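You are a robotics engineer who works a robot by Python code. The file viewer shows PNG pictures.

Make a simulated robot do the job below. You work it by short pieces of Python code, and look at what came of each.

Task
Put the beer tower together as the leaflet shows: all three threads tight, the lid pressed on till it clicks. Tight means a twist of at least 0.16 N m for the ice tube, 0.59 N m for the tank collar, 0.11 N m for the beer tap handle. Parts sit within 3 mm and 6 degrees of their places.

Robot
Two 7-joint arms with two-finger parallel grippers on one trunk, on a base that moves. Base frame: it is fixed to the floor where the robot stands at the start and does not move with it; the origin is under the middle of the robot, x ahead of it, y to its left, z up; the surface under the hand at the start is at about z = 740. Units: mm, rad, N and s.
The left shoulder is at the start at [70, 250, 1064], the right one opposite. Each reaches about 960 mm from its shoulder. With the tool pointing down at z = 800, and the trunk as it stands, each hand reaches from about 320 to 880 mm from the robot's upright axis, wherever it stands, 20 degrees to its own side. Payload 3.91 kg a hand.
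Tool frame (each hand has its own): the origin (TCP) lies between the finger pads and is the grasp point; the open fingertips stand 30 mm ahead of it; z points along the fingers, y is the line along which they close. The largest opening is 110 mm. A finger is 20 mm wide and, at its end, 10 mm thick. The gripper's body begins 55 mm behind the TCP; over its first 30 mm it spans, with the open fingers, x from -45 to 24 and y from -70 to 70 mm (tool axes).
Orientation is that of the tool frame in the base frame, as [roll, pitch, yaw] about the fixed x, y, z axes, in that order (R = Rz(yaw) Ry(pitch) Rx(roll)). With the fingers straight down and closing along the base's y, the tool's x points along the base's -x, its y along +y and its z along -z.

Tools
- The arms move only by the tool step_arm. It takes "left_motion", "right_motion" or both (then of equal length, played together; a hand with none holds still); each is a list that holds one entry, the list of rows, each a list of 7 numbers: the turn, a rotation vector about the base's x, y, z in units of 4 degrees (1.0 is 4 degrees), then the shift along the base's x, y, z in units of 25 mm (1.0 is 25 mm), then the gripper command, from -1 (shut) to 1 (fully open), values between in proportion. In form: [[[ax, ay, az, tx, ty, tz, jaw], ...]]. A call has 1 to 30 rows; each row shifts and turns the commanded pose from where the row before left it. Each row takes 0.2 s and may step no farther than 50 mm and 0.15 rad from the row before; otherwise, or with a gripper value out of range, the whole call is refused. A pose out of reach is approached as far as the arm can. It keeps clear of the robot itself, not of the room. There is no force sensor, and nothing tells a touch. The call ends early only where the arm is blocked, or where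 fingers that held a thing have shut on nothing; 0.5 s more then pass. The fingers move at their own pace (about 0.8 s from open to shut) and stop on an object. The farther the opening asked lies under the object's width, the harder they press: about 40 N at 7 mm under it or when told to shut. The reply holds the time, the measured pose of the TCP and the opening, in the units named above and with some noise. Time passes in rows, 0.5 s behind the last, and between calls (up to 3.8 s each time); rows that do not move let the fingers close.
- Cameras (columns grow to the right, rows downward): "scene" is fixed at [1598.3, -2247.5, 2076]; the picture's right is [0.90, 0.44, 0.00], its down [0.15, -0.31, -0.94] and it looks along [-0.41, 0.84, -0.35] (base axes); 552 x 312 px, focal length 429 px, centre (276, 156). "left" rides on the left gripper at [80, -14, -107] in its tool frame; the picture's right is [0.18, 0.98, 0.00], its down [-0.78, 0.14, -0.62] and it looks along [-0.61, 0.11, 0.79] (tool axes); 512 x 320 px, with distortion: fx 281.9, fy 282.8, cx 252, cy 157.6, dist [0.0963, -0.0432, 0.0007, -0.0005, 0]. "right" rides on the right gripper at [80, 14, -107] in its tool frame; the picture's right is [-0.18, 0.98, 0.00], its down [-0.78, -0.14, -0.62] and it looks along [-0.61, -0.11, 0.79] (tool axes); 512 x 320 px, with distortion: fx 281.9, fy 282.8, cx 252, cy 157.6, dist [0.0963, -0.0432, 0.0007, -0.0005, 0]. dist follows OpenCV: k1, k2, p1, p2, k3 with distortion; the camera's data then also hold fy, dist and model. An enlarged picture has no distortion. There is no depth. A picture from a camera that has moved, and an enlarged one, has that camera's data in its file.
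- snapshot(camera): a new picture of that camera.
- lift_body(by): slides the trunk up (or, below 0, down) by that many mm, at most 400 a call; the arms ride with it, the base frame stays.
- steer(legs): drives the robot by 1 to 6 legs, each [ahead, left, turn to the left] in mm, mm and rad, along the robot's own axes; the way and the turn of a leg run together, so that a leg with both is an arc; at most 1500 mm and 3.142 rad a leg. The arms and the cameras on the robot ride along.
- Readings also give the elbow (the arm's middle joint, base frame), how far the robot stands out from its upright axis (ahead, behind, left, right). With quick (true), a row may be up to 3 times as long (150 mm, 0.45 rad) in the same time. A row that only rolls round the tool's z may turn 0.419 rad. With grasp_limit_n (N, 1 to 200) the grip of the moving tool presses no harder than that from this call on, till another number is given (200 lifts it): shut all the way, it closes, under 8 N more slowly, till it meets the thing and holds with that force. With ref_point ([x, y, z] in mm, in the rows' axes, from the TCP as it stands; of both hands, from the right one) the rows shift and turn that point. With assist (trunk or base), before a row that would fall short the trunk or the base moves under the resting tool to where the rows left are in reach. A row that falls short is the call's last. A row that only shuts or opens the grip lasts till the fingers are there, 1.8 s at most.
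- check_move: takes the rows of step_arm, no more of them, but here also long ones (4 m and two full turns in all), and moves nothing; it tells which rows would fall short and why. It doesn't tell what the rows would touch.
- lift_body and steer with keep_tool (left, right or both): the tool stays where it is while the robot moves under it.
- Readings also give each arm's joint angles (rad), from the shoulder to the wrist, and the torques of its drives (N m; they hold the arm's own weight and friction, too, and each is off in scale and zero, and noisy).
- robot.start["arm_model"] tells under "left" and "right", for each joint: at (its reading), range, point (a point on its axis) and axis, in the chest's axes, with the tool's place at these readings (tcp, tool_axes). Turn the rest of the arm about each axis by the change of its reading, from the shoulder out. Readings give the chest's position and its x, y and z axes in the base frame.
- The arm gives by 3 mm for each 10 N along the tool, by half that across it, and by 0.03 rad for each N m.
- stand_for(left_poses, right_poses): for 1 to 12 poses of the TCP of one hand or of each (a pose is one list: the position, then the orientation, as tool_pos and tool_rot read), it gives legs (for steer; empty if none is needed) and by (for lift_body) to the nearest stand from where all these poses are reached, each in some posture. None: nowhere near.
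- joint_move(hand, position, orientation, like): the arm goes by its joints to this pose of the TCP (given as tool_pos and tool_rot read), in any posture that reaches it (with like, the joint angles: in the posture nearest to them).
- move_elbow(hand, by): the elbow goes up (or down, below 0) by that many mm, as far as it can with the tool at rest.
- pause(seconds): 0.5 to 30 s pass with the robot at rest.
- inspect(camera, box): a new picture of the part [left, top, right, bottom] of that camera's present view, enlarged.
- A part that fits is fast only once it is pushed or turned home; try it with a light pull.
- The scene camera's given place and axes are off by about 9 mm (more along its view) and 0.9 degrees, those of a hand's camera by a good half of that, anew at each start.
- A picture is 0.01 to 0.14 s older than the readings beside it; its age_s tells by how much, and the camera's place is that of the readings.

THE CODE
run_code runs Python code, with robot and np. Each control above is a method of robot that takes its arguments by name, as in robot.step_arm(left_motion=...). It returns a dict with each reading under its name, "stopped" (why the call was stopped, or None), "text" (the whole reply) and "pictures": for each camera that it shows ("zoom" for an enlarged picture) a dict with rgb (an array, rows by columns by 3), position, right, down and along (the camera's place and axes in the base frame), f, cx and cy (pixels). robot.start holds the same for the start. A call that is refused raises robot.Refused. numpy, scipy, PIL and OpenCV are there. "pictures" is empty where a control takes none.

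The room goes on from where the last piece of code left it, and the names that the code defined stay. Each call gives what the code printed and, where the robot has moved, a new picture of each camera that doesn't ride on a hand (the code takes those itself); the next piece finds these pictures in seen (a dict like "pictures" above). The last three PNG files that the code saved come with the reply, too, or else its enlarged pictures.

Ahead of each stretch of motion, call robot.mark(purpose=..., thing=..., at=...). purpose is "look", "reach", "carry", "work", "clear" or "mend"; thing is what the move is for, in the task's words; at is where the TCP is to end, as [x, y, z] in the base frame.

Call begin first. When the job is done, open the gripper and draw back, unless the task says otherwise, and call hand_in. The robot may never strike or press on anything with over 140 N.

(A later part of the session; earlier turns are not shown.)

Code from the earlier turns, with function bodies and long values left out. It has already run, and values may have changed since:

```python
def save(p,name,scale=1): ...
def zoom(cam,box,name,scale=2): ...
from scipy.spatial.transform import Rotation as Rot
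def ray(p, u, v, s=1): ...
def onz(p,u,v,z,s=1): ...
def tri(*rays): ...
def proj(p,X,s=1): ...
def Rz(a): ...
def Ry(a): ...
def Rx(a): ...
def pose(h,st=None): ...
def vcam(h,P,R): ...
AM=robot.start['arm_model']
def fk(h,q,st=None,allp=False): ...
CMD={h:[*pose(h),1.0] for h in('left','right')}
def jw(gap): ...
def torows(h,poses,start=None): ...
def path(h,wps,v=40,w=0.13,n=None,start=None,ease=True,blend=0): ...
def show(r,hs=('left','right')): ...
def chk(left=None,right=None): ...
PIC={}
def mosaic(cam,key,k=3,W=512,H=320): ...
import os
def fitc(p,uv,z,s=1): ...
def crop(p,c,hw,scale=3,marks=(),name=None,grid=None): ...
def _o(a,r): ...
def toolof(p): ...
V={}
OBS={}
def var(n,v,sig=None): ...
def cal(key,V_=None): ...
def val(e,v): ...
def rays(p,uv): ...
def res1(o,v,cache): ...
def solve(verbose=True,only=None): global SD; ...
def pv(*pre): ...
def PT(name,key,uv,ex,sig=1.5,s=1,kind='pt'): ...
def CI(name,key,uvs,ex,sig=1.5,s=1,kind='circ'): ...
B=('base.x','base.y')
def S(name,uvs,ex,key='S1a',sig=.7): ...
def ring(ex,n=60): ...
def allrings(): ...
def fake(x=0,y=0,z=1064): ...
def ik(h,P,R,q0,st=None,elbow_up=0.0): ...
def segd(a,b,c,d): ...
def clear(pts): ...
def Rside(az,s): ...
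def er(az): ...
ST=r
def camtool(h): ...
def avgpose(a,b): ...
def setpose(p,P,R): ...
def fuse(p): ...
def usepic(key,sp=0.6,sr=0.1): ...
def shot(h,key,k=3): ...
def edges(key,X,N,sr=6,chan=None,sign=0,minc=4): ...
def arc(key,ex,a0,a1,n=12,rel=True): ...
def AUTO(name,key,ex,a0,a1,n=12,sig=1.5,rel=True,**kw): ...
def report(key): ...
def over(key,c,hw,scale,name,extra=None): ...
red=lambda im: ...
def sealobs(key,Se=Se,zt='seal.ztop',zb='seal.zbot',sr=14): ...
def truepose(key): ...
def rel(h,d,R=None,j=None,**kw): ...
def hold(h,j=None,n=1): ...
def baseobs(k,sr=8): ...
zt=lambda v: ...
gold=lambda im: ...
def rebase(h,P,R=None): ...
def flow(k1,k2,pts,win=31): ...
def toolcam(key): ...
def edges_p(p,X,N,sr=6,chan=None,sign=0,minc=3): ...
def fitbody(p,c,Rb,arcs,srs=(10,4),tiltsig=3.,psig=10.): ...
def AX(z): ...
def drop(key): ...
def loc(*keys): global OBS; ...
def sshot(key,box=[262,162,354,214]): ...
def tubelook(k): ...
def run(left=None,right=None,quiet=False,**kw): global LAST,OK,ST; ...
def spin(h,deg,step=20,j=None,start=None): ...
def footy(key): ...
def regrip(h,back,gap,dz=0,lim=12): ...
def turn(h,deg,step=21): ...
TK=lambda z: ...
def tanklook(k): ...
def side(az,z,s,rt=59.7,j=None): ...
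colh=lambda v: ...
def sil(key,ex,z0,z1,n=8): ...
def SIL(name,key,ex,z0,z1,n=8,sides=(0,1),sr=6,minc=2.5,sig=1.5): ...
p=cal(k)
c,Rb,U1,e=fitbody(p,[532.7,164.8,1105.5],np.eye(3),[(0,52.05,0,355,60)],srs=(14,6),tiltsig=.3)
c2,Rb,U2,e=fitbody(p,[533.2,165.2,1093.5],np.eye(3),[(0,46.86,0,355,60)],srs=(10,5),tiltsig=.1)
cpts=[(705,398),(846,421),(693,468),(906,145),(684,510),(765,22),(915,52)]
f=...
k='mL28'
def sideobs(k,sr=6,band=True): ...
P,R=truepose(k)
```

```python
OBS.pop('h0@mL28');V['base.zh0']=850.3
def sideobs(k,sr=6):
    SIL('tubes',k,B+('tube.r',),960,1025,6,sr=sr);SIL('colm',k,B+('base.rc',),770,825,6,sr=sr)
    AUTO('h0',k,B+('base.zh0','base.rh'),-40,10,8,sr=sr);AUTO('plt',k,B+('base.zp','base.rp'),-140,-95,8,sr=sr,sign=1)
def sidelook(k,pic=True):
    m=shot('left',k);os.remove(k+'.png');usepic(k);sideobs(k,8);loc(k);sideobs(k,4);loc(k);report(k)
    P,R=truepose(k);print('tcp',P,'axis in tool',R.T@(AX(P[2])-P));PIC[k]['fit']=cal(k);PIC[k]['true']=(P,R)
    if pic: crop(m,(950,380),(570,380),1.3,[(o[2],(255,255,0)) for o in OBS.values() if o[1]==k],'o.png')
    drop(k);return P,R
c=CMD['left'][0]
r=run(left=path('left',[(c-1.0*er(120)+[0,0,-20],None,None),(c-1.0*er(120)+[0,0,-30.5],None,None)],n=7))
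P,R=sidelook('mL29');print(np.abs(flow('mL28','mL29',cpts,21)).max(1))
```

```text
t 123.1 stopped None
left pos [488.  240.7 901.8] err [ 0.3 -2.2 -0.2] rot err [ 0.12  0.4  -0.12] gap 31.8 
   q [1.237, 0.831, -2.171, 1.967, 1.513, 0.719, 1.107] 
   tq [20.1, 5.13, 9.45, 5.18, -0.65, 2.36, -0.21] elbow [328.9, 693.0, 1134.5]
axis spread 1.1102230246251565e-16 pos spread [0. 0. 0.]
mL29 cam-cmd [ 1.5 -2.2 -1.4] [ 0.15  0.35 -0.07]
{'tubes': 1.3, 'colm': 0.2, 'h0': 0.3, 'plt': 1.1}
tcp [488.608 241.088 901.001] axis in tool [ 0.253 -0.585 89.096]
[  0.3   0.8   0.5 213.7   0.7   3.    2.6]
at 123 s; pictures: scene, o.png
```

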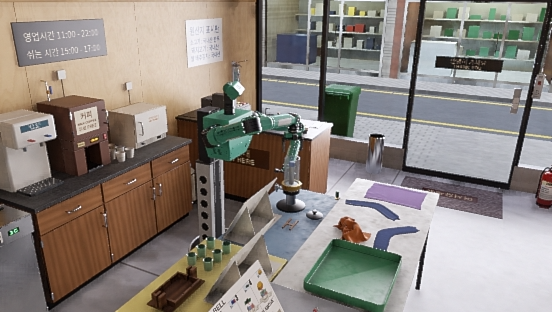

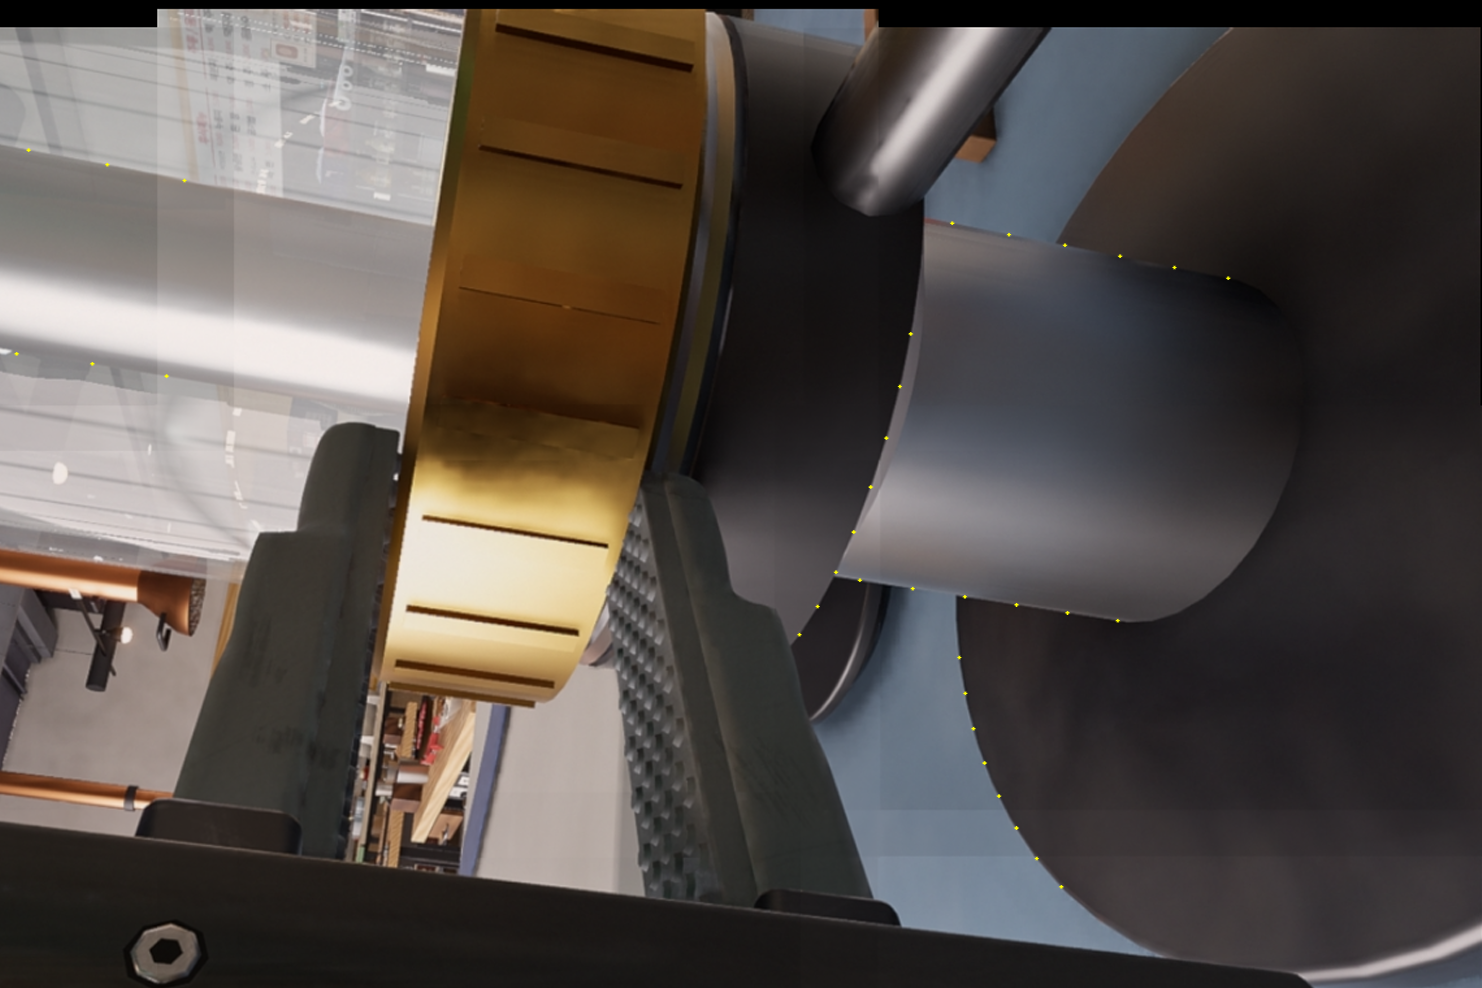

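```python
def jac(h,q,st=None):
    st=st or ST;m=AM[h];T=np.eye(4);pts=[];ax=[]
    for i in range(7):
        a=np.array(m['axis'][i]);a/=np.linalg.norm(a);p=np.array(m['point'][i])
        pts.append(T[:3,:3]@p+T[:3,3]);ax.append(T[:3,:3]@a)
        R=Rot.from_rotvec(a*(q[i]-m['at'][i])).as_matrix();Ti=np.eye(4);Ti[:3,:3]=R;Ti[:3,3]=p-R@p;T=T@Ti
    C=np.array(st['chest axes']).T;c=np.array(st['chest position'])
    return np.array(pts)@C.T+c,np.array(ax)@C.T,C@(T[:3,:3]@m['tcp']+T[:3,3])+c,C@T[:3,:3]@np.array(m['tool_axes']).T
def greg(h,q):
    pts,ax,P,R=jac(h,q);cols=[]
    for X,nj in[(pts[3],3),(pts[5],5),(P-100*R[:,2],7),(P-100*R[:,2]+100*R[:,0],7)]:
        cols.append([np.cross(ax[i],X-pts[i])[2]/1000 if i<nj else 0 for i in range(7)])
    return np.c_[np.array(cols).T,np.eye(7)]
DATA={'left':[([2.625,1.152,-2.065,1.665,2.023,-2.014,0.511],[13.27,-14.43,7.95,-4.01,0.01,-0.01,-0.08]),([2.377,1.045,-2.117,2.084,1.983,-1.543,0.925],[14.81,-8.8,8.42,-4.63,0.04,0.06,-0.09]),
([1.672,0.082,-2.152,0.843,2.04,-1.229,1.693],[30.07,0.88,6.05,-4.84,-0.02,0.07,-0.08]),([1.557,0.054,-2.161,0.752,2.019,-1.169,1.951],[30.38,0.89,5.3,-4.05,0.02,-0.01,-0.1]),
([1.915,0.812,-2.161,2.18,1.574,-1.166,0.74],[19.35,-2.34,7.85,-0.97,0.1,0.0,-0.11]),([1.796,0.78,-2.196,2.149,1.443,-1.096,0.791],[19.09,-1.89,7.7,-0.3,-0.01,0.03,-0.02]),
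([1.717,1.101,-2.162,2.368,1.895,0.442,0.997],[15.1,-1.31,7.33,2.01,-0.14,0.89,-0.08]),([1.719,1.002,-2.15,2.337,2.014,0.487,0.922],[15.84,-0.92,7.51,1.57,-0.24,0.9,-0.1])],
'right':[([1.789,0.112,-1.208,1.33,-1.44,1.991,-1.855],[24.37,1.28,7.69,-0.83,-0.06,-0.02,-0.04]),([2.48,0.677,-1.611,1.772,-0.592,1.99,-2.03],[14.05,-4.58,5.32,-5.91,0.11,0.04,0.01]),
([1.716,0.529,-2.185,1.515,-1.391,1.044,-0.67],[25.0,-1.52,7.41,-1.73,-0.11,-0.06,-0.01]),([1.522,0.501,-2.166,1.407,-1.51,0.948,-0.67],[24.15,-0.05,6.73,-1.12,-0.14,-0.17,0.0]),
([1.412,-0.236,-2.009,0.881,-1.443,1.157,-1.223],[25.11,-2.27,6.01,-1.32,-0.05,-0.1,0.0]),([1.997,0.302,-1.756,1.698,-1.176,1.471,-1.016],[22.55,1.16,8.32,-3.53,-0.11,-0.13,0.01]),
([1.74,0.215,-1.991,1.763,-1.48,1.162,-0.853],[23.42,0.7,8.35,-0.76,0.01,-0.08,0.03]),([2.304,0.789,-1.723,2.145,-0.798,1.679,-1.976],[14.46,-5.03,6.08,-5.23,0.11,0.02,-0.02])]}
SG=np.array([.6,.6,.5,.5,.08,.08,.035]);GP={}
for h in DATA:
    A=np.vstack([greg(h,q)/SG[:,None] for q,t in DATA[h]]);b=np.concatenate([np.array(t)/SG for q,t in DATA[h]])
    GP[h]=np.linalg.lstsq(np.vstack([A,np.diag([0,0,0,1]+list(.5/SG))]),np.r_[b,np.zeros(11)],rcond=None)[0];print(h,GP[h],((A@GP[h]-b).reshape(-1,7)*SG).std(0))
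def wrench(h,X=None,q=None,t=None,msig=.4,tip=27):
    """force and moment that the hand exerts, at point X (default: near the fingertips)"""
    q=q or ST[h+'_joint angles'];t=np.array(t or ST[h+'_joint torques'])-greg(h,q)@GP[h];pts,ax,P,R=jac(h,q)
    Xc=P+tip*R[:,2];J=np.c_[np.cross(ax,Xc-pts)/1000,ax]
    w=np.linalg.lstsq(np.vstack([J/SG[:,None],np.diag([.02]*3+[1/msig]*3)]),np.r_[t/SG,np.zeros(6)],rcond=None)[0]
    Pm,Rm=pose(h);Mz=w[5]+np.cross(Pm+tip*Rm[:,2]-(AX(0) if X is None else X),w[:3])[2]/1000
    return w[:3].round(1),w[3:].round(2),round(float(Mz),2)
print(wrench('left',q=[1.293,0.864,-2.168,2.039,1.576,0.684,1.063],t=[17.8,2.26,7.4,4.49,-0.48,0.82,-0.06]));print(wrench('left'))
```

```text
left [33.546 12.52  11.628 -0.072  0.313  0.388 -0.246 -0.685  0.042  0.027 -0.078] [0.309 0.276 0.166 0.245 0.042 0.033 0.026]
right [33.25   8.935 13.744  0.37  -0.007 -0.132 -0.671 -0.143 -0.095 -0.069 -0.003] [0.316 0.282 0.165 0.176 0.044 0.034 0.02 ]
(array([-0.3, -1. ,  1.3]), array([ 0.17,  0.13, -0.18]), -0.14)
(array([-1.4,  4.4,  7.8]), array([0.26, 0.01, 0.02]), -0.04)
at 123 s; pictures: none, as the robot has not moved
```

```python
k='mR19';m=shot('right',k);os.remove(k+'.png');p=cal(k)
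c2,Rb,U2,e=fitbody(p,[532.6,164.1,1093.5],np.eye(3),[(0,46.86,0,355,60)],srs=(7,3),tiltsig=.1);P,R=toolof(m);print('tank',c2,e,'tcp',P)
rebase('right',P)
robot.mark(purpose="reach",thing="tank",at=[533,164,1085])
r=run(right=path('right',[((c2[0],c2[1],1085),None,1)],v=22),left=rel('left',(0.3,-0.6,-1.8),n=2))
r=run(right=hold('right',-1,4));print(wrench('right'),wrench('left'))
robot.mark(purpose="work",thing="tank",at=[533,164,1084])
r=run(right=rel('right',(0,0,-7),n=2));print(wrench('right'),wrench('left'))
P,R=sidelook('mL30');print(np.abs(flow('mL28','mL30',cpts,21)).max(1))
```

```text
axis spread 1.1102230246251565e-16 pos spread [0. 0. 0.]
mR19 cam-cmd [ 0.8 -1.3  1.2] [ 0.1  -0.09  0.11]
tank [ 533.406  164.682 1093.776] 0.20287845307374763 tcp [ 534.126  163.652 1172.627]
t 124.5 stopped None
left pos [489.3 242.3 901.9] err [1.3 0.  1.7] rot err [ 0.2   0.25 -0.29] gap 31.8 
   q [1.201, 0.846, -2.119, 1.962, 1.482, 0.684, 1.121] 
   tq [18.3, 4.53, 7.78, 3.38, -0.05, 1.33, -0.08] elbow [322.5, 694.4, 1124.1]
right pos [ 533.1  163.5 1083.3] err [-0.3 -1.2 -1.7] rot err [ 0.11 -0.1   0.05] gap 109.8 
   q [1.895, 0.29, -1.854, 1.749, -1.295, 1.337, -0.97] 
   tq [22.89, 0.25, 8.4, -2.47, -0.08, -0.08, 0.02] elbow [440.4, -187.3, 1353.0]
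t 125.7 stopped None
right pos [ 533.4  164.6 1083.8] err [-0.  -0.1 -1.2] rot err [ 0.02 -0.02  0.05] gap 101.1 
   q [1.894, 0.288, -1.854, 1.745, -1.293, 1.34, -0.974] 
   tq [23.13, 0.87, 8.73, -3.16, -0.06, -0.1, -0.06] elbow [440.3, -186.3, 1355.4]
(array([1. , 0.2, 1. ]), array([-0.02,  0.22,  0.06]), 0.06) (array([0.6, 2.4, 1.5]), array([-0.09,  0.02, -0.11]), -0.22)
t 126.3 stopped None
right pos [ 533.3  164.7 1083.7] err [-0.1  0.   5.7] rot err [ 0.02 -0.02  0.05] gap 101.1 
   q [1.892, 0.288, -1.854, 1.742, -1.295, 1.34, -0.976] 
   tq [16.55, -1.24, 4.47, -2.02, -0.13, -0.54, -0.04] elbow [440.2, -186.5, 1355.0]
(array([  1.7,   2.8, -13.1]), array([-0.17,  0.21,  0.04]), 0.04) (array([ 1.2, -0.1,  0.9]), array([-0.26, -0.09, -0.07]), -0.13)
axis spread 2.220446049250313e-16 pos spread [0. 0. 0.]
mL30 cam-cmd [ 0.8 -0.7  2.5] [ 0.28  0.18 -0.19]
{'tubes': 1.0, 'colm': 0.6, 'h0': 0.3, 'plt': 1.0}
tcp [488.882 242.176 901.589] axis in tool [ 0.739 -0.621 89.905]
[  0.3   1.5   0.6 161.2   0.8   3.2 122.5]
at 126 s; pictures: scene, o.png
```

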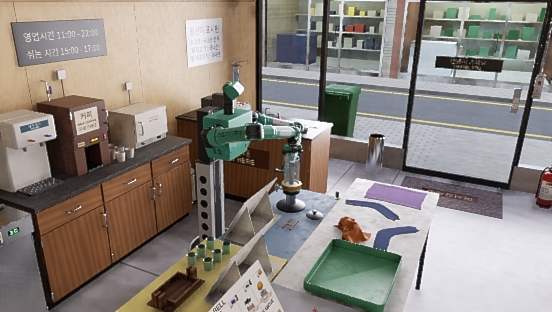

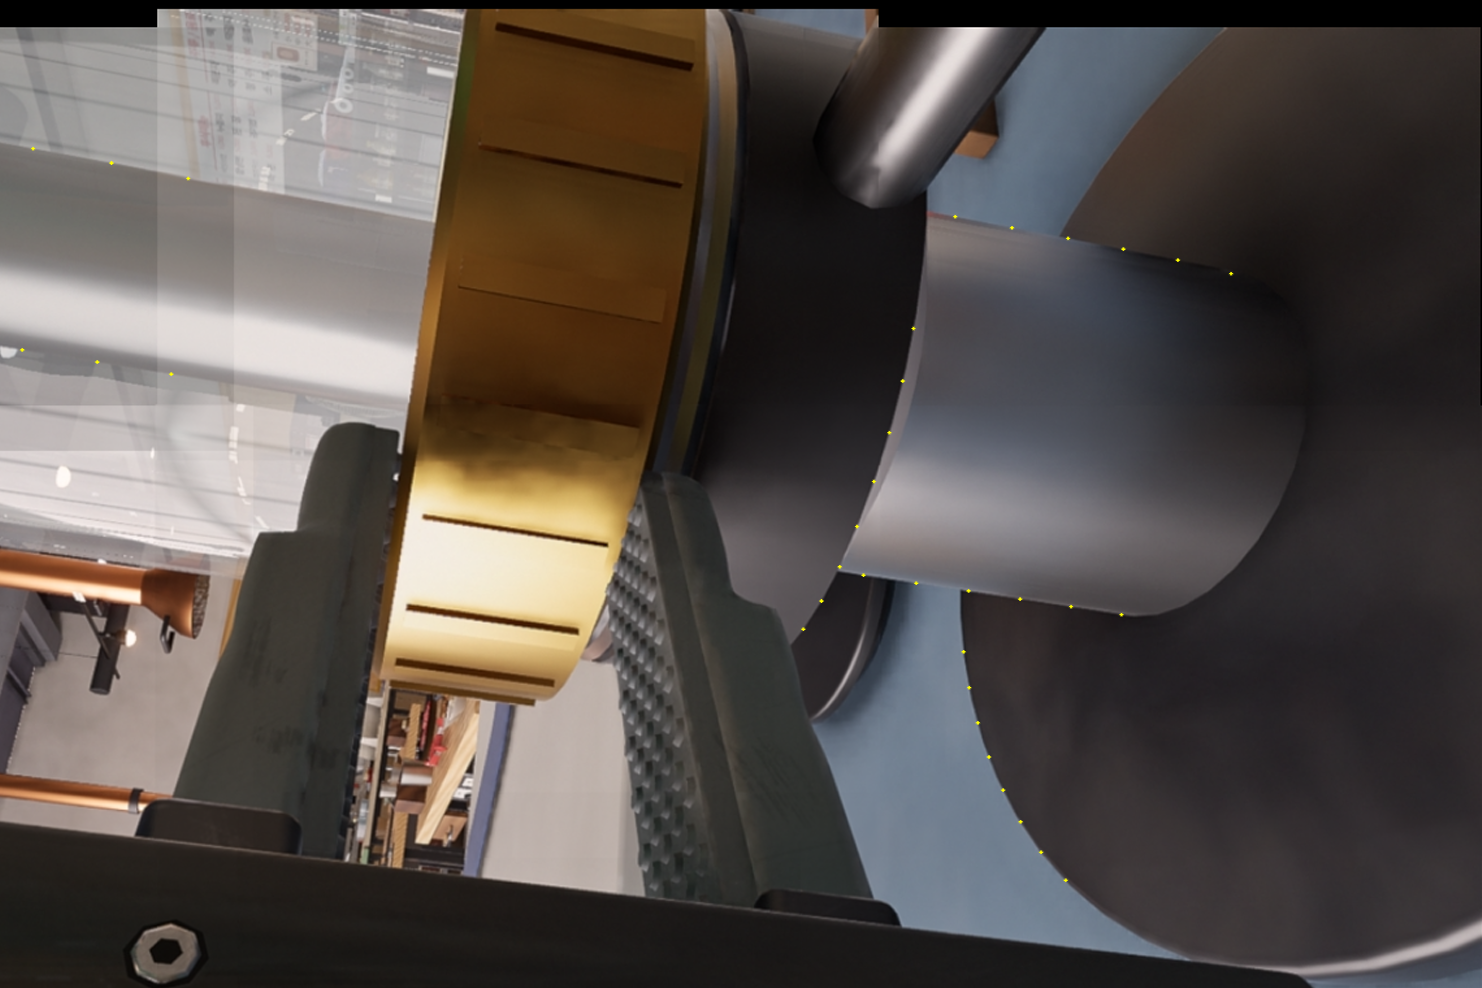

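```python
OFF=np.array([-0.5,1.0,0]);AZ=120;ZC=CMD['left'][0][2]
def op(az,z,rt=59.4,j=-1): return [AX(z)+OFF+(rt+30)*er(az),Rside(az,-1),j]
def orbit(a0,a1,z0,z1,step=6,rt=59.4,j=-1,ease=True):
    n=int(np.ceil(abs(a1-a0)/step))+(1 if ease else 0);w=np.ones(n)
    if ease and n>2:w[0]=w[-1]=.5
    t=np.cumsum(w)/w.sum();return [op(a0+(a1-a0)*s,z0+(z1-z0)*s,rt,j) for s in t]
robot.mark(purpose="work",thing="tank collar",at=op(52,900)[0].round().tolist())
r=run(left=orbit(120,108,ZC,897.5,step=4));print(wrench('left'))
P,R=sidelook('mL31');print(np.abs(flow('mL30','mL31',cpts,21)).max(1))
```

```text
t 127.5 stopped None
left pos [505.7 249.2 901. ] err [ 1.  -0.6  3.5] rot err [-0.39  0.12 -0.38] gap 31.8 
   q [1.306, 0.806, -2.197, 1.82, 1.077, 0.716, 1.578] 
   tq [17.46, 2.6, 5.77, 2.23, 0.1, 0.18, -0.06] elbow [342.6, 685.8, 1150.5]
(array([-0.1, -1. , -3.4]), array([0.12, 0.07, 0.12]), 0.15)
axis spread 1.1102230246251565e-16 pos spread [0. 0. 0.]
mL31 cam-cmd [ 2.2 -0.6  3.7] [-0.38  0.08 -0.34]
{'tubes': 0.3, 'colm': 0.2, 'h0': 0.3, 'plt': 1.0}
tcp [506.11  248.981 900.508] axis in tool [ 0.297  0.298 89.324]
[ 0.1  0.1  0.2  0.3  0.3 15.7  0.9]
at 127 s; pictures: scene, o.png
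```

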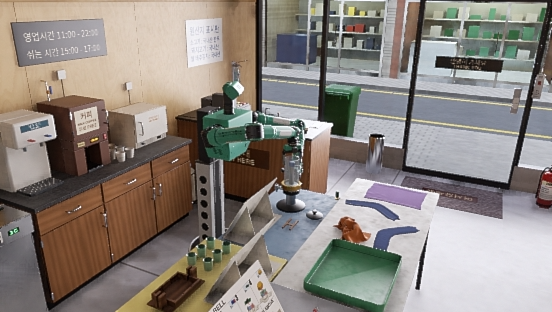

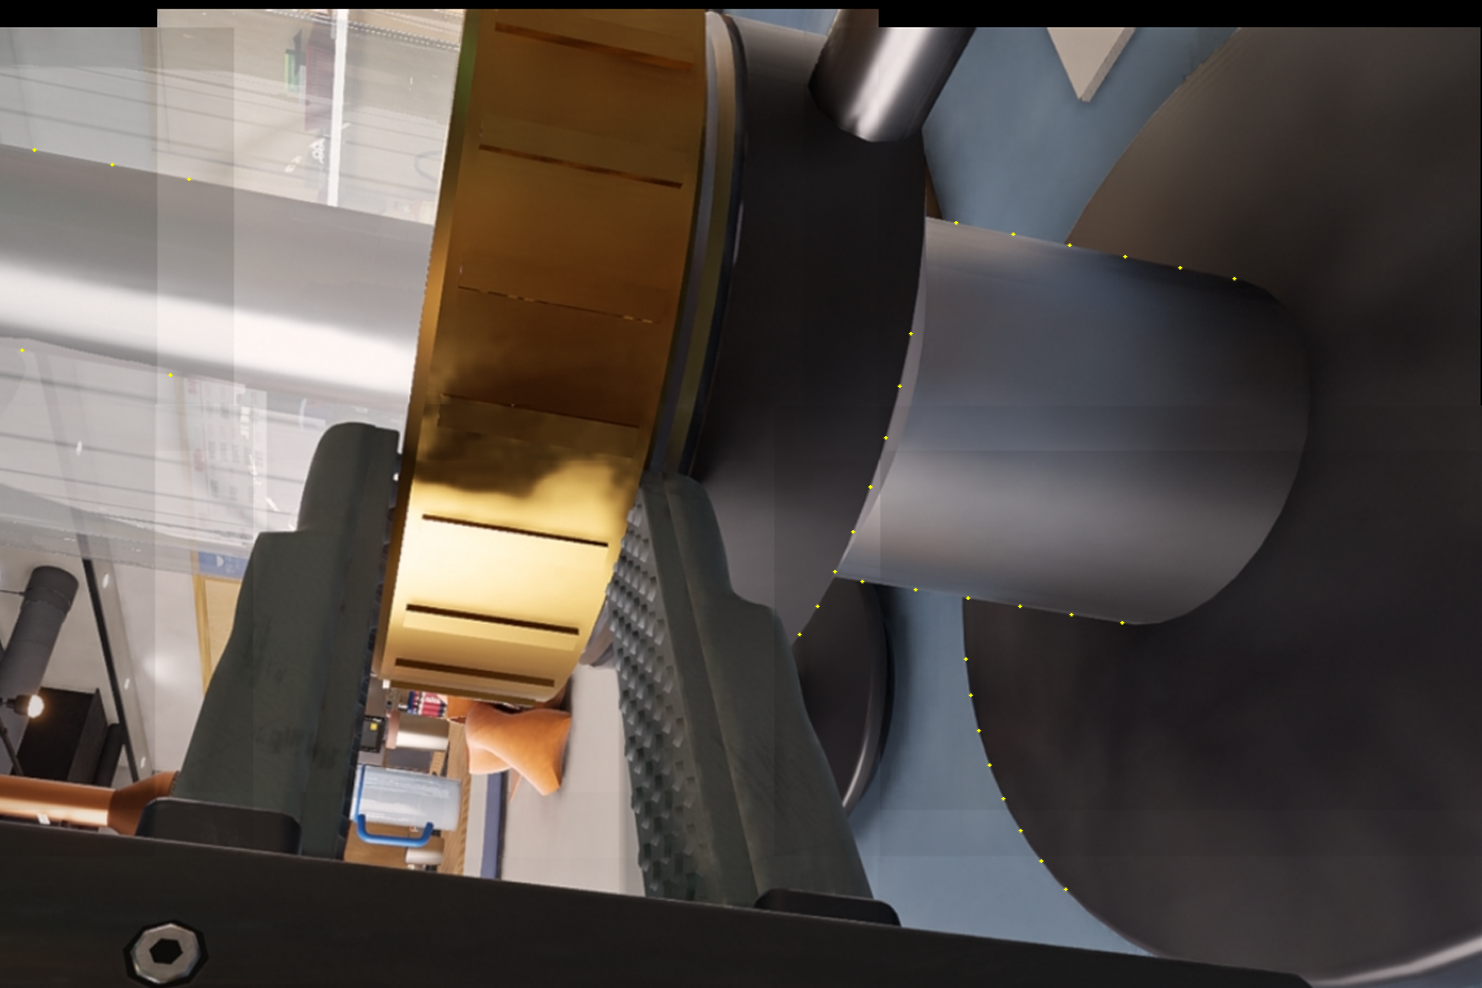

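```python
pp=orbit(108,52,897.8,897.6);r=chk(left=pp)
if 'every row is in reach' in r['text']:
    r=run(left=pp);print(wrench('left'),wrench('right'))
    P,R=sidelook('mL32');print(np.abs(flow('mL31','mL32',cpts,21)).max(1))
```

```text
every row is in reach
t 130.0 stopped None
left pos [586.9 236.1 901.1] err [-0.5  0.9  3.5] rot err [ 0.2   0.14 -1.  ] gap 31.8 
   q [1.328, 0.302, -2.206, 0.859, 0.209, 1.693, 2.454] 
   tq [26.66, -0.49, 6.68, -3.68, 1.1, -0.88, 0.0] elbow [438.3, 511.0, 1129.7]
(array([ 5. , -4.4, -4. ]), array([-0.01,  0.12, -0.06]), -0.48) (array([  1. ,   2.4, -12.7]), array([ 0.07, -0.  ,  0.02]), 0.02)
axis spread 1.1102230246251565e-16 pos spread [0. 0. 0.]
mL32 cam-cmd [0.5 1.3 2.9] [ 0.05  0.11 -0.91]
{'tubes': 1.1, 'colm': 1.0, 'h0': 1.0, 'plt': 0.7}
tcp [587.276 236.343 900.687] axis in tool [-3.334 -0.201 90.661]
[197.2 158.4 178.4 376.2 165.8 102.8  77.7]
at 130 s; pictures: scene, o.png
```

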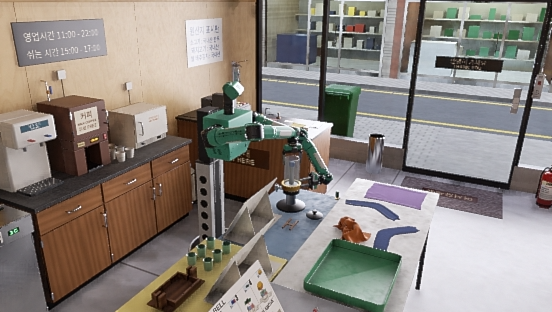

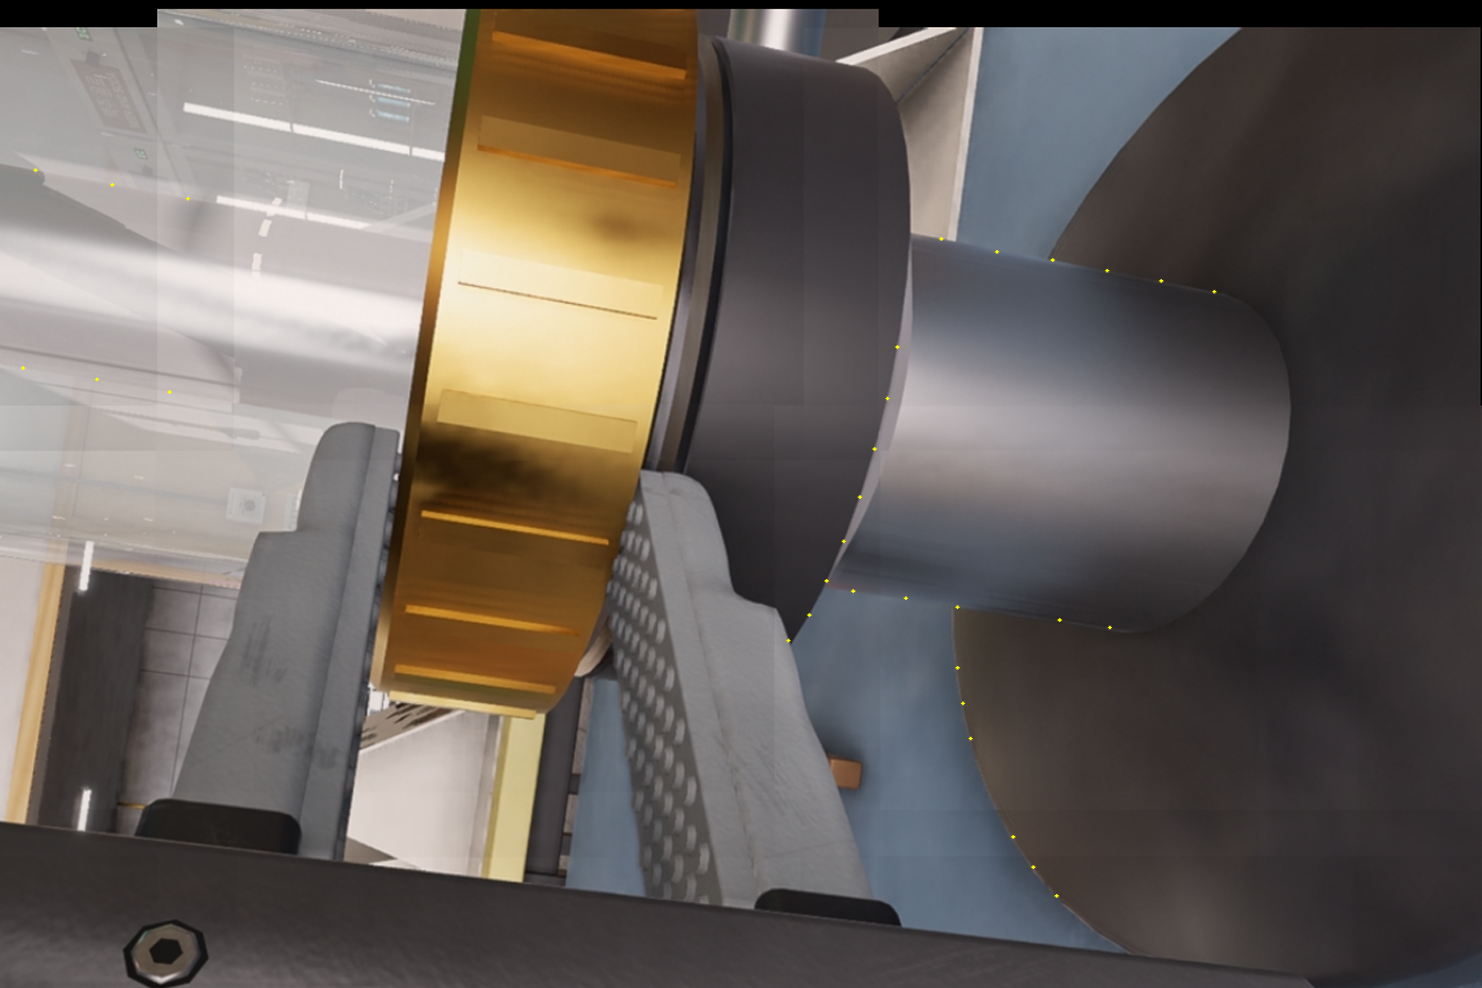

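```python
def cp(al,be,z,rc=59.3,j=-1):
    ph=np.radians(be-al);rr=rc/np.cos(min(ph,0));R=Rside(be,-1)
    return [AX(z)+OFF+rr*er(al)-10*R[:,0]-30*R[:,2],R,j]
def crank(a,b,z0,z1,n,rc=59.3,j=-1):
    w=np.ones(n)
    if n>3: w[0]=w[-1]=.5
    t=np.cumsum(w)/w.sum();return [cp(a[0]+(b[0]-a[0])*s,a[1]+(b[1]-a[1])*s,z0+(z1-z0)*s,rc,j) for s in t]
A0=(161,151.5);A1=(-19,58)
OFF=np.array([-0.3,0.3,0])
back=crank((61.5,52),A0,899.5,899.5,13,63,jw(42));fw=crank(A0,A1,899,897.5,16)
chk(left=back+fw)
q=np.array(ST['left_joint angles'])
for P,R_,_ in (back+fw)[::4]:
    q,e,pts=ik('left',P,R_,q);print(q.round(2),round(e,1),pts[3].round(),pts[5].round(),clear(pts))
def colz(k):
    p=PIC[k]['fit'];z0=PIC[k]['true'][0][2]-15.8;a=np.radians(np.linspace(-8,28,10))+np.arctan2(*(p['position']-AX(0))[[1,0]]);e=np.c_[np.cos(a),np.sin(a),0*a]
    uv=edges_p(p,AX(z0)+65.3*e,(np.tile([0,0,-1.],(10,1)),np.c_[-np.sin(a),np.cos(a),0*a]),9,chan=lambda im:im[...,0]-im[...,2],sign=-1)
    o,d=rays(p,uv);w=o[:2]-AX(0)[:2];A=(d[:,:2]**2).sum(1);Bq=d[:,:2]@w;t=(-Bq-np.sqrt(Bq**2-A*(w@w-65.3**2)))/A
    return round(float(np.median(o[2]+t*d[:,2])),2)
print([colz(k) for k in('mL29','mL30','mL31','mL32')])
```

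```text
every row is in reach
[ 1.33  0.35 -2.21  0.93  0.25  1.61  2.43] 0.0 [ 436.  530. 1136.] [690. 399. 900.] {'leaf': 440, 'tower': 281}
[ 1.34  0.72 -2.17  1.56  0.55  0.92  2.13] 0.0 [ 368.  659. 1154.] [535. 447. 900.] {'leaf': 448, 'tower': 283}
[ 1.14  0.86 -2.07  1.97  1.54  0.69  1.04] 0.0 [ 314.  697. 1114.] [380. 402. 900.] {'leaf': 421, 'tower': 284}
[ 0.81  0.71 -1.85  2.12  2.08  1.15  0.3 ] 0.0 [ 294.  651. 1014.] [284. 299. 900.] {'leaf': 373, 'tower': 284}
[ 1.05  0.86 -1.97  1.99  1.7   0.72  0.86] 0.0 [ 302.  699. 1095.] [371. 392. 899.] {'leaf': 414, 'tower': 280}
[ 1.45  0.66 -2.39  1.65  1.11  0.89  1.72] 0.0 [ 389.  640. 1185.] [505. 435. 898.] {'leaf': 436, 'tower': 273}
[ 1.49  0.35 -2.52  1.19  0.81  1.28  2.16] 0.0 [ 446.  531. 1189.] [636. 402. 898.] {'leaf': 426, 'tower': 259}
[ 1.37  0.1  -2.5   0.74  0.6   1.64  2.39] 0.0 [ 457.  436. 1141.] [714. 326. 898.] {'leaf': 374, 'tower': 220}
[884.9, 885.24, 884.69, 884.45]
at 130 s; pictures: scene
```

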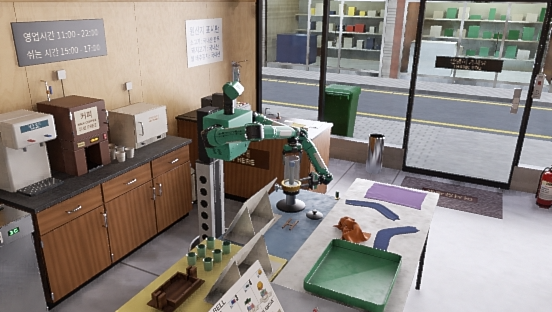

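```python
o=[[CMD['left'][0]+[0,0,1.5],CMD['left'][1],jw(42)]]
back=crank((61.5,52),(156,146.5),899.5,899.5,13,63,jw(42))+[cp(158,148.5,899.5,59.3,jw(42))]
r=run(left=o+o+back);print(wrench('left'),wrench('right'))
P,R=sidelook('mL33');print(colz('mL33'))
def corner(k):
    P,R=PIC[k]['true'];X=P+R@[10,0,30]-AX(0);return 'corner r %.1f az %.1f'%(np.hypot(*X[:2]),np.degrees(np.arctan2(X[1],X[0])))
print(corner('mL33'))
```

```text
t 134.2 stopped None
left pos [458.  210.2 900.9] err [ 1.5 -0.6  1.4] rot err [-0.24  0.37 -0.43] gap 41.6 
   q [0.335, 0.728, -1.271, 2.117, 2.026, 0.717, 0.099] 
   tq [10.1, 6.29, 5.26, 7.74, -0.67, 0.15, -0.02] elbow [175.3, 661.6, 944.3]
(array([-0.6,  1.6,  0.4]), array([-0.07,  0.01, -0.21]), -0.27) (array([  1.5,   1. , -11.7]), array([ 0.17, -0.03, -0.  ]), -0.0)
axis spread 1.1102230246251565e-16 pos spread [0. 0. 0.]
mL33 cam-cmd [ 1.3 -2.4  1. ] [-0.27  0.31 -0.36]
{'tubes': 1.8, 'colm': 0.1, 'h0': 0.5, 'plt': 1.4}
tcp [457.635 209.387 901.13 ] axis in tool [-0.991 -0.307 87.976]
884.3
corner r 59.0 az 158.8
at 134 s; pictures: scene, o.png
```

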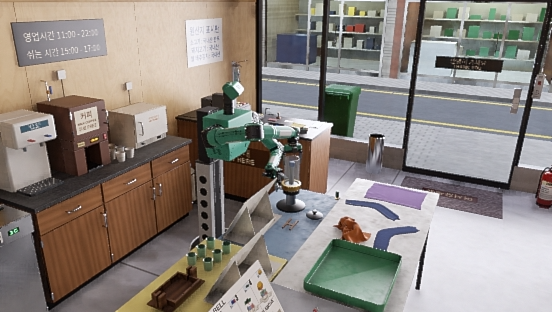

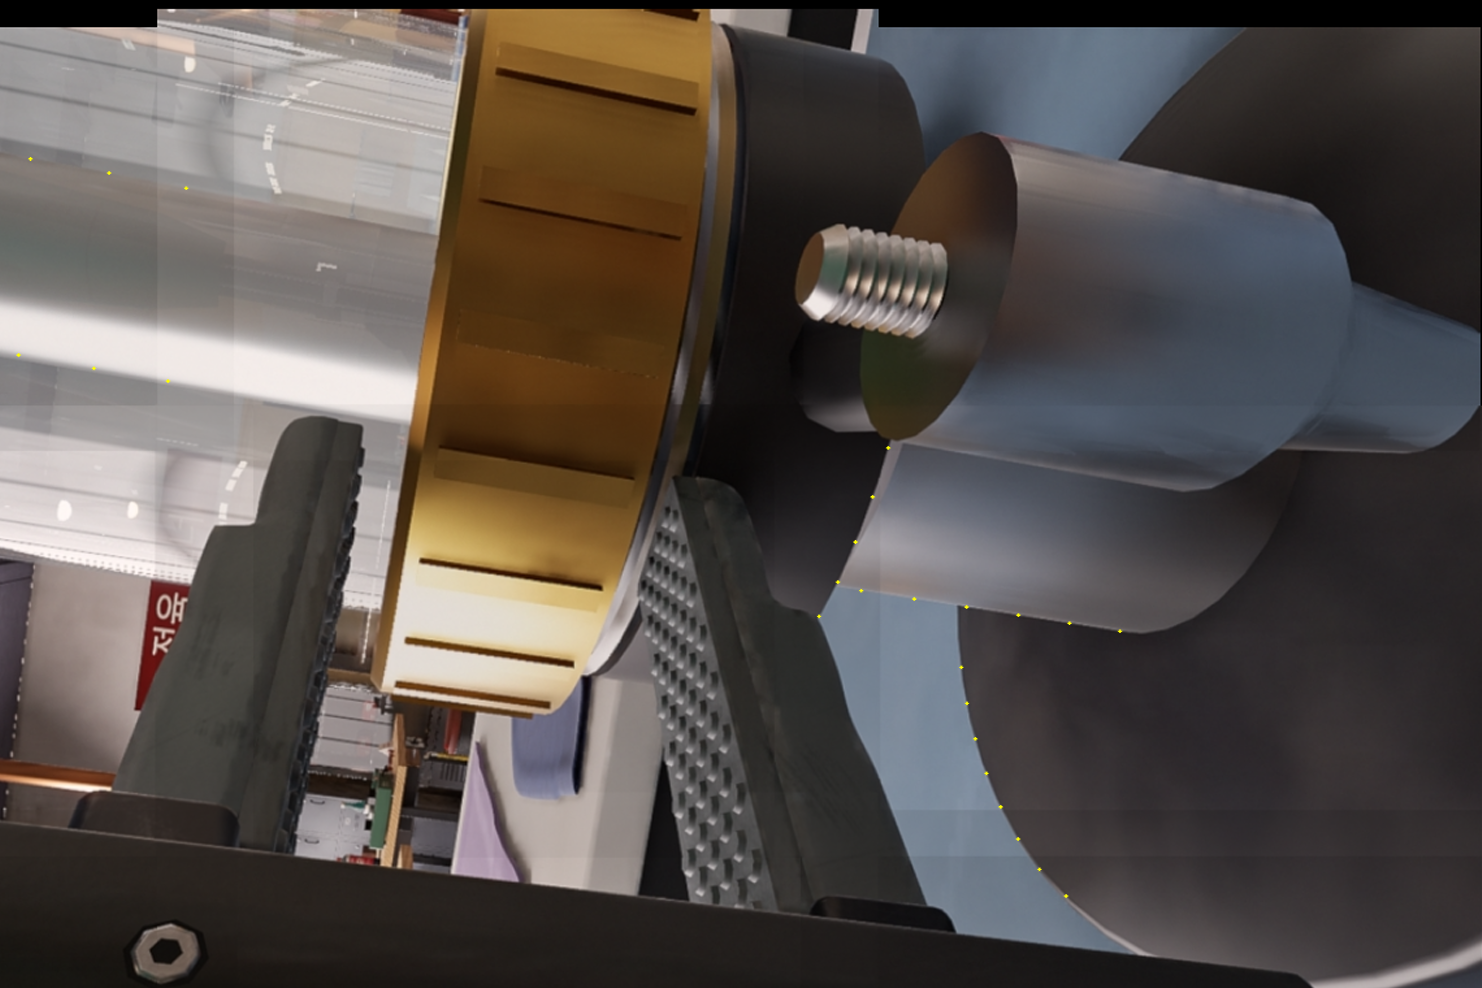

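```python
def cp(al,be,z,rc=59.3,j=-1):
    ph=np.radians(be-al);rr=rc/np.cos(min(ph,0));R=Rside(be,-1)
    off=np.array([np.interp(be,[52,105],[-.6,-1.1]),np.interp(be,[52,105],[-.4,1.1]),-1.3])
    return [AX(z)+off+rr*er(al)-10*R[:,0]-30*R[:,2],R,j]
A0=(158,148.5);A1=(-20,58);zc=884.3+15.8
r=run(left=[cp(*A0,zc)]*4+crank(A0,A1,zc,zc-1.5,18),grasp_limit_n=30);print(wrench('left'),wrench('right'))
P,R=sidelook('mL34');print(colz('mL34'),corner('mL34'))
zoom('scene',[262,162,354,214],'a.png',2);
```

```text
t 138.9 stopped None
left pos [615.7 163.5 898.8] err [3.4 0.1 1.5] rot err [ 0.14 -0.02 -0.06] gap 31.9 
   q [1.283, 0.195, -2.126, 0.763, 0.257, 1.566, 2.517] 
   tq [26.32, -1.56, 5.8, 0.19, 0.56, 1.09, -0.02] elbow [441.6, 468.6, 1115.6]
(array([-5. , -1.6,  0.2]), array([0.07, 0.03, 0.16]), -0.07) (array([  1.1,  -0.6, -12.4]), array([-0.15, -0.12,  0.05]), 0.05)
axis spread 2.220446049250313e-16 pos spread [0. 0. 0.]
mL34 cam-cmd [4.9 0.1 1.2] [0.17 0.03 0.01]
{'colm': 2.6, 'h0': 0.2, 'plt': 0.5}
tcp [615.816 163.485 898.76 ] axis in tool [70.446  0.003 43.811]
882.69 corner r 62.0 az -19.2
at 139 s; pictures: scene, o.png, a.png
```

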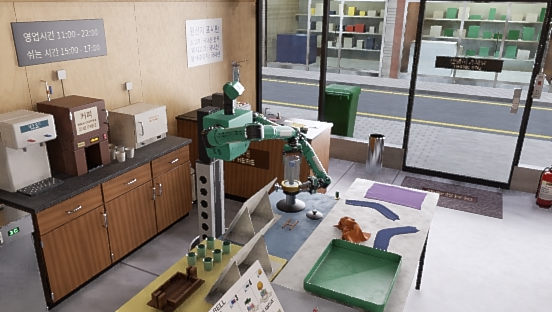

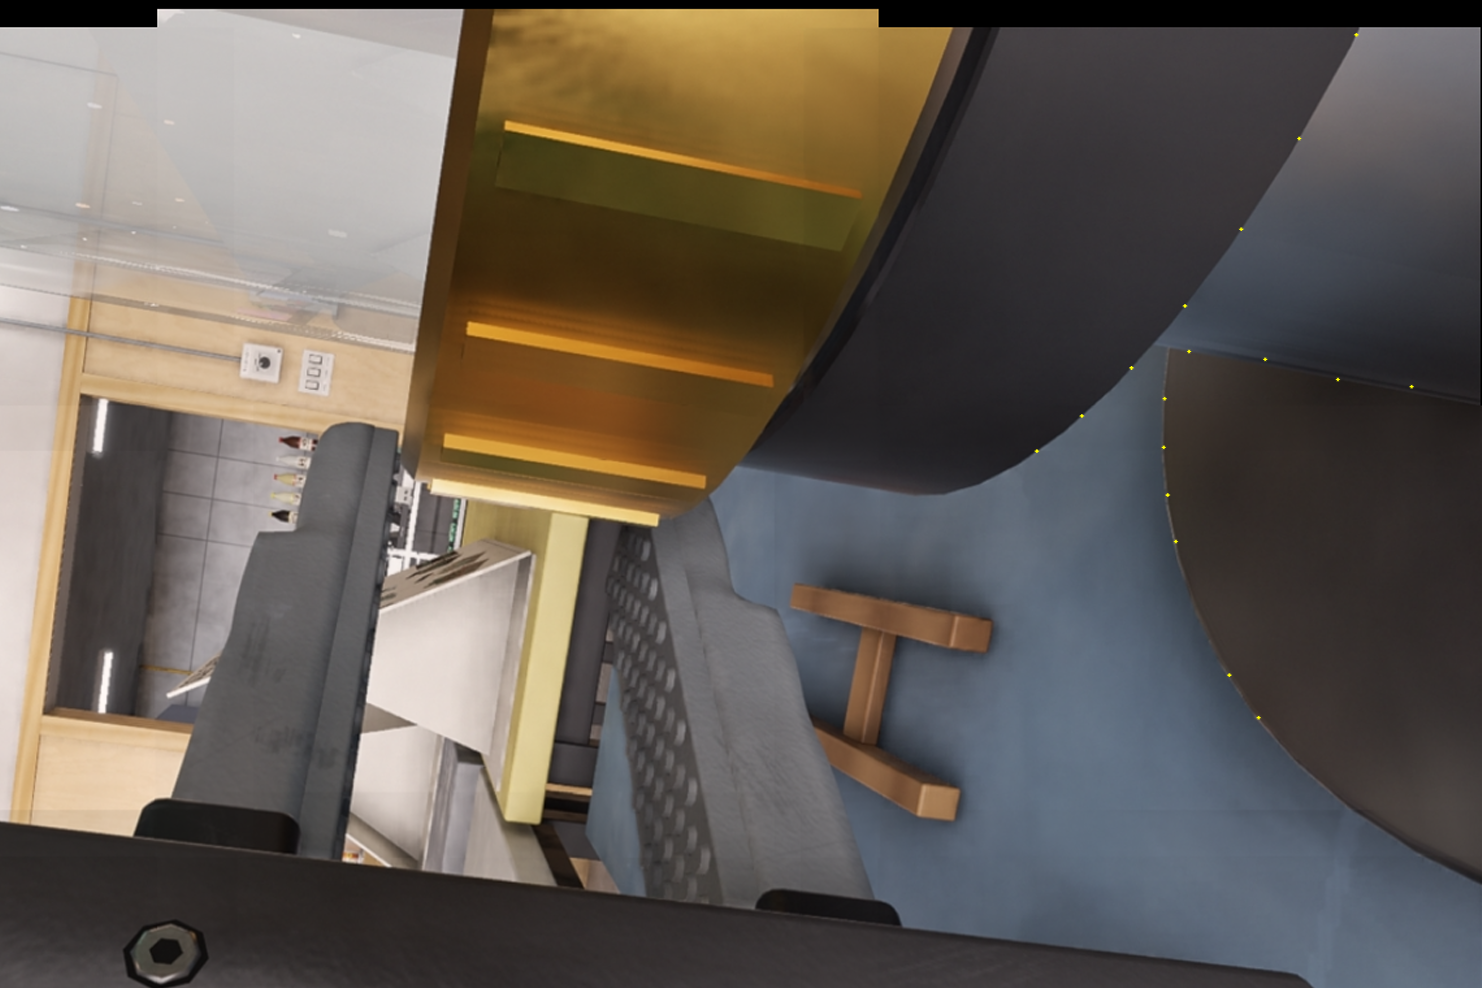

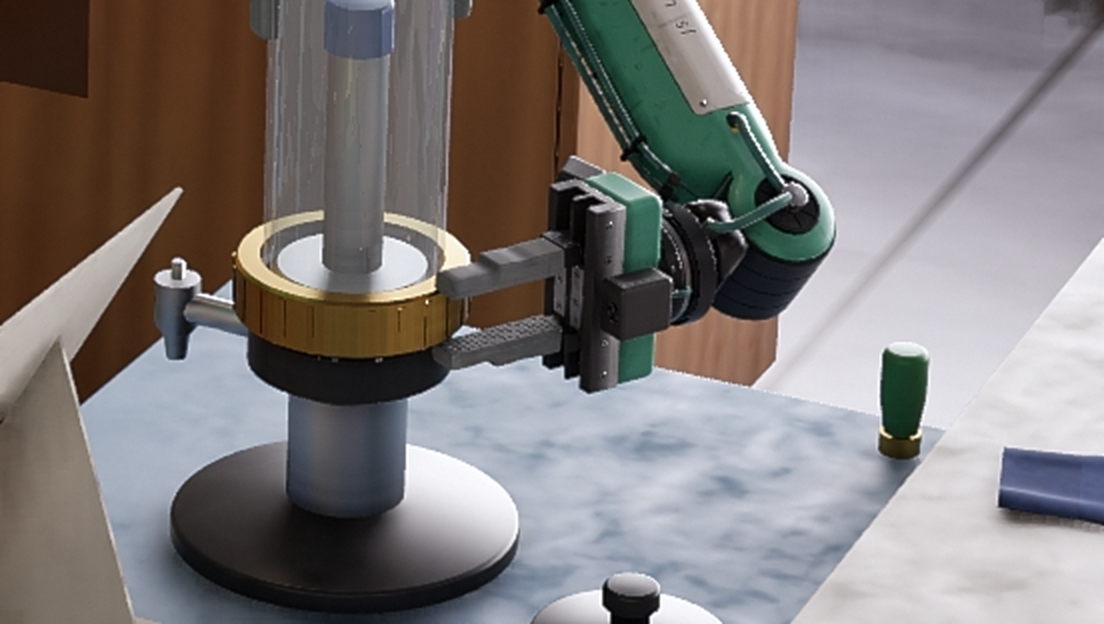

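```python
def goback(zc,frm=A1):
    o=[[CMD['left'][0],CMD['left'][1],jw(42)]]
    run(left=o+crank(frm,(156,146.5),zc,zc,13,63,jw(42))+[cp(*A0,zc,59.3,jw(42))],quiet=True)
def stroke(zc,to=A1,n=17,lim=30):
    run(left=[cp(*A0,zc)]*4+crank(A0,to,zc,zc-(A0[0]-to[0])/120,n),grasp_limit_n=lim);print(wrench('left'),wrench('right'))
zc=882.75+15.8
robot.mark(purpose="work",thing="tank collar",at=cp(*A1,zc)[0].round().tolist())
goback(zc);stroke(zc)
P,R=sidelook('mL35');print(colz('mL35'),corner('mL35'))
zoom('scene',[262,162,354,214],'a.png',2);
```

```text
t 147.5 stopped None
left pos [615.3 166.9 896.1] err [3.  3.5 0.3] rot err [-0.01  0.28 -0.92] gap 31.5 
   q [1.271, 0.19, -2.112, 0.737, 0.237, 1.593, 2.527] 
   tq [25.94, -0.82, 6.19, -2.19, 1.05, -0.95, -0.03] elbow [441.9, 466.4, 1109.4]
(array([ 2.8, -4.6, -4.6]), array([-0.15,  0.16,  0.31]), 0.05) (array([ -1.1,  -0.9, -12.2]), array([0.01, 0.  , 0.14]), 0.14)
axis spread 1.1102230246251565e-16 pos spread [0. 0. 0.]
mL35 cam-cmd [4.4 2.8 1.4] [ 0.05  0.27 -0.81]
{'colm': 0.2, 'plt': 0.6}
tcp [615.779 166.927 895.888] axis in tool [67.907  0.427 47.691]
879.26 corner r 60.6 az -15.9
at 147 s; pictures: scene, o.png, a.png
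```

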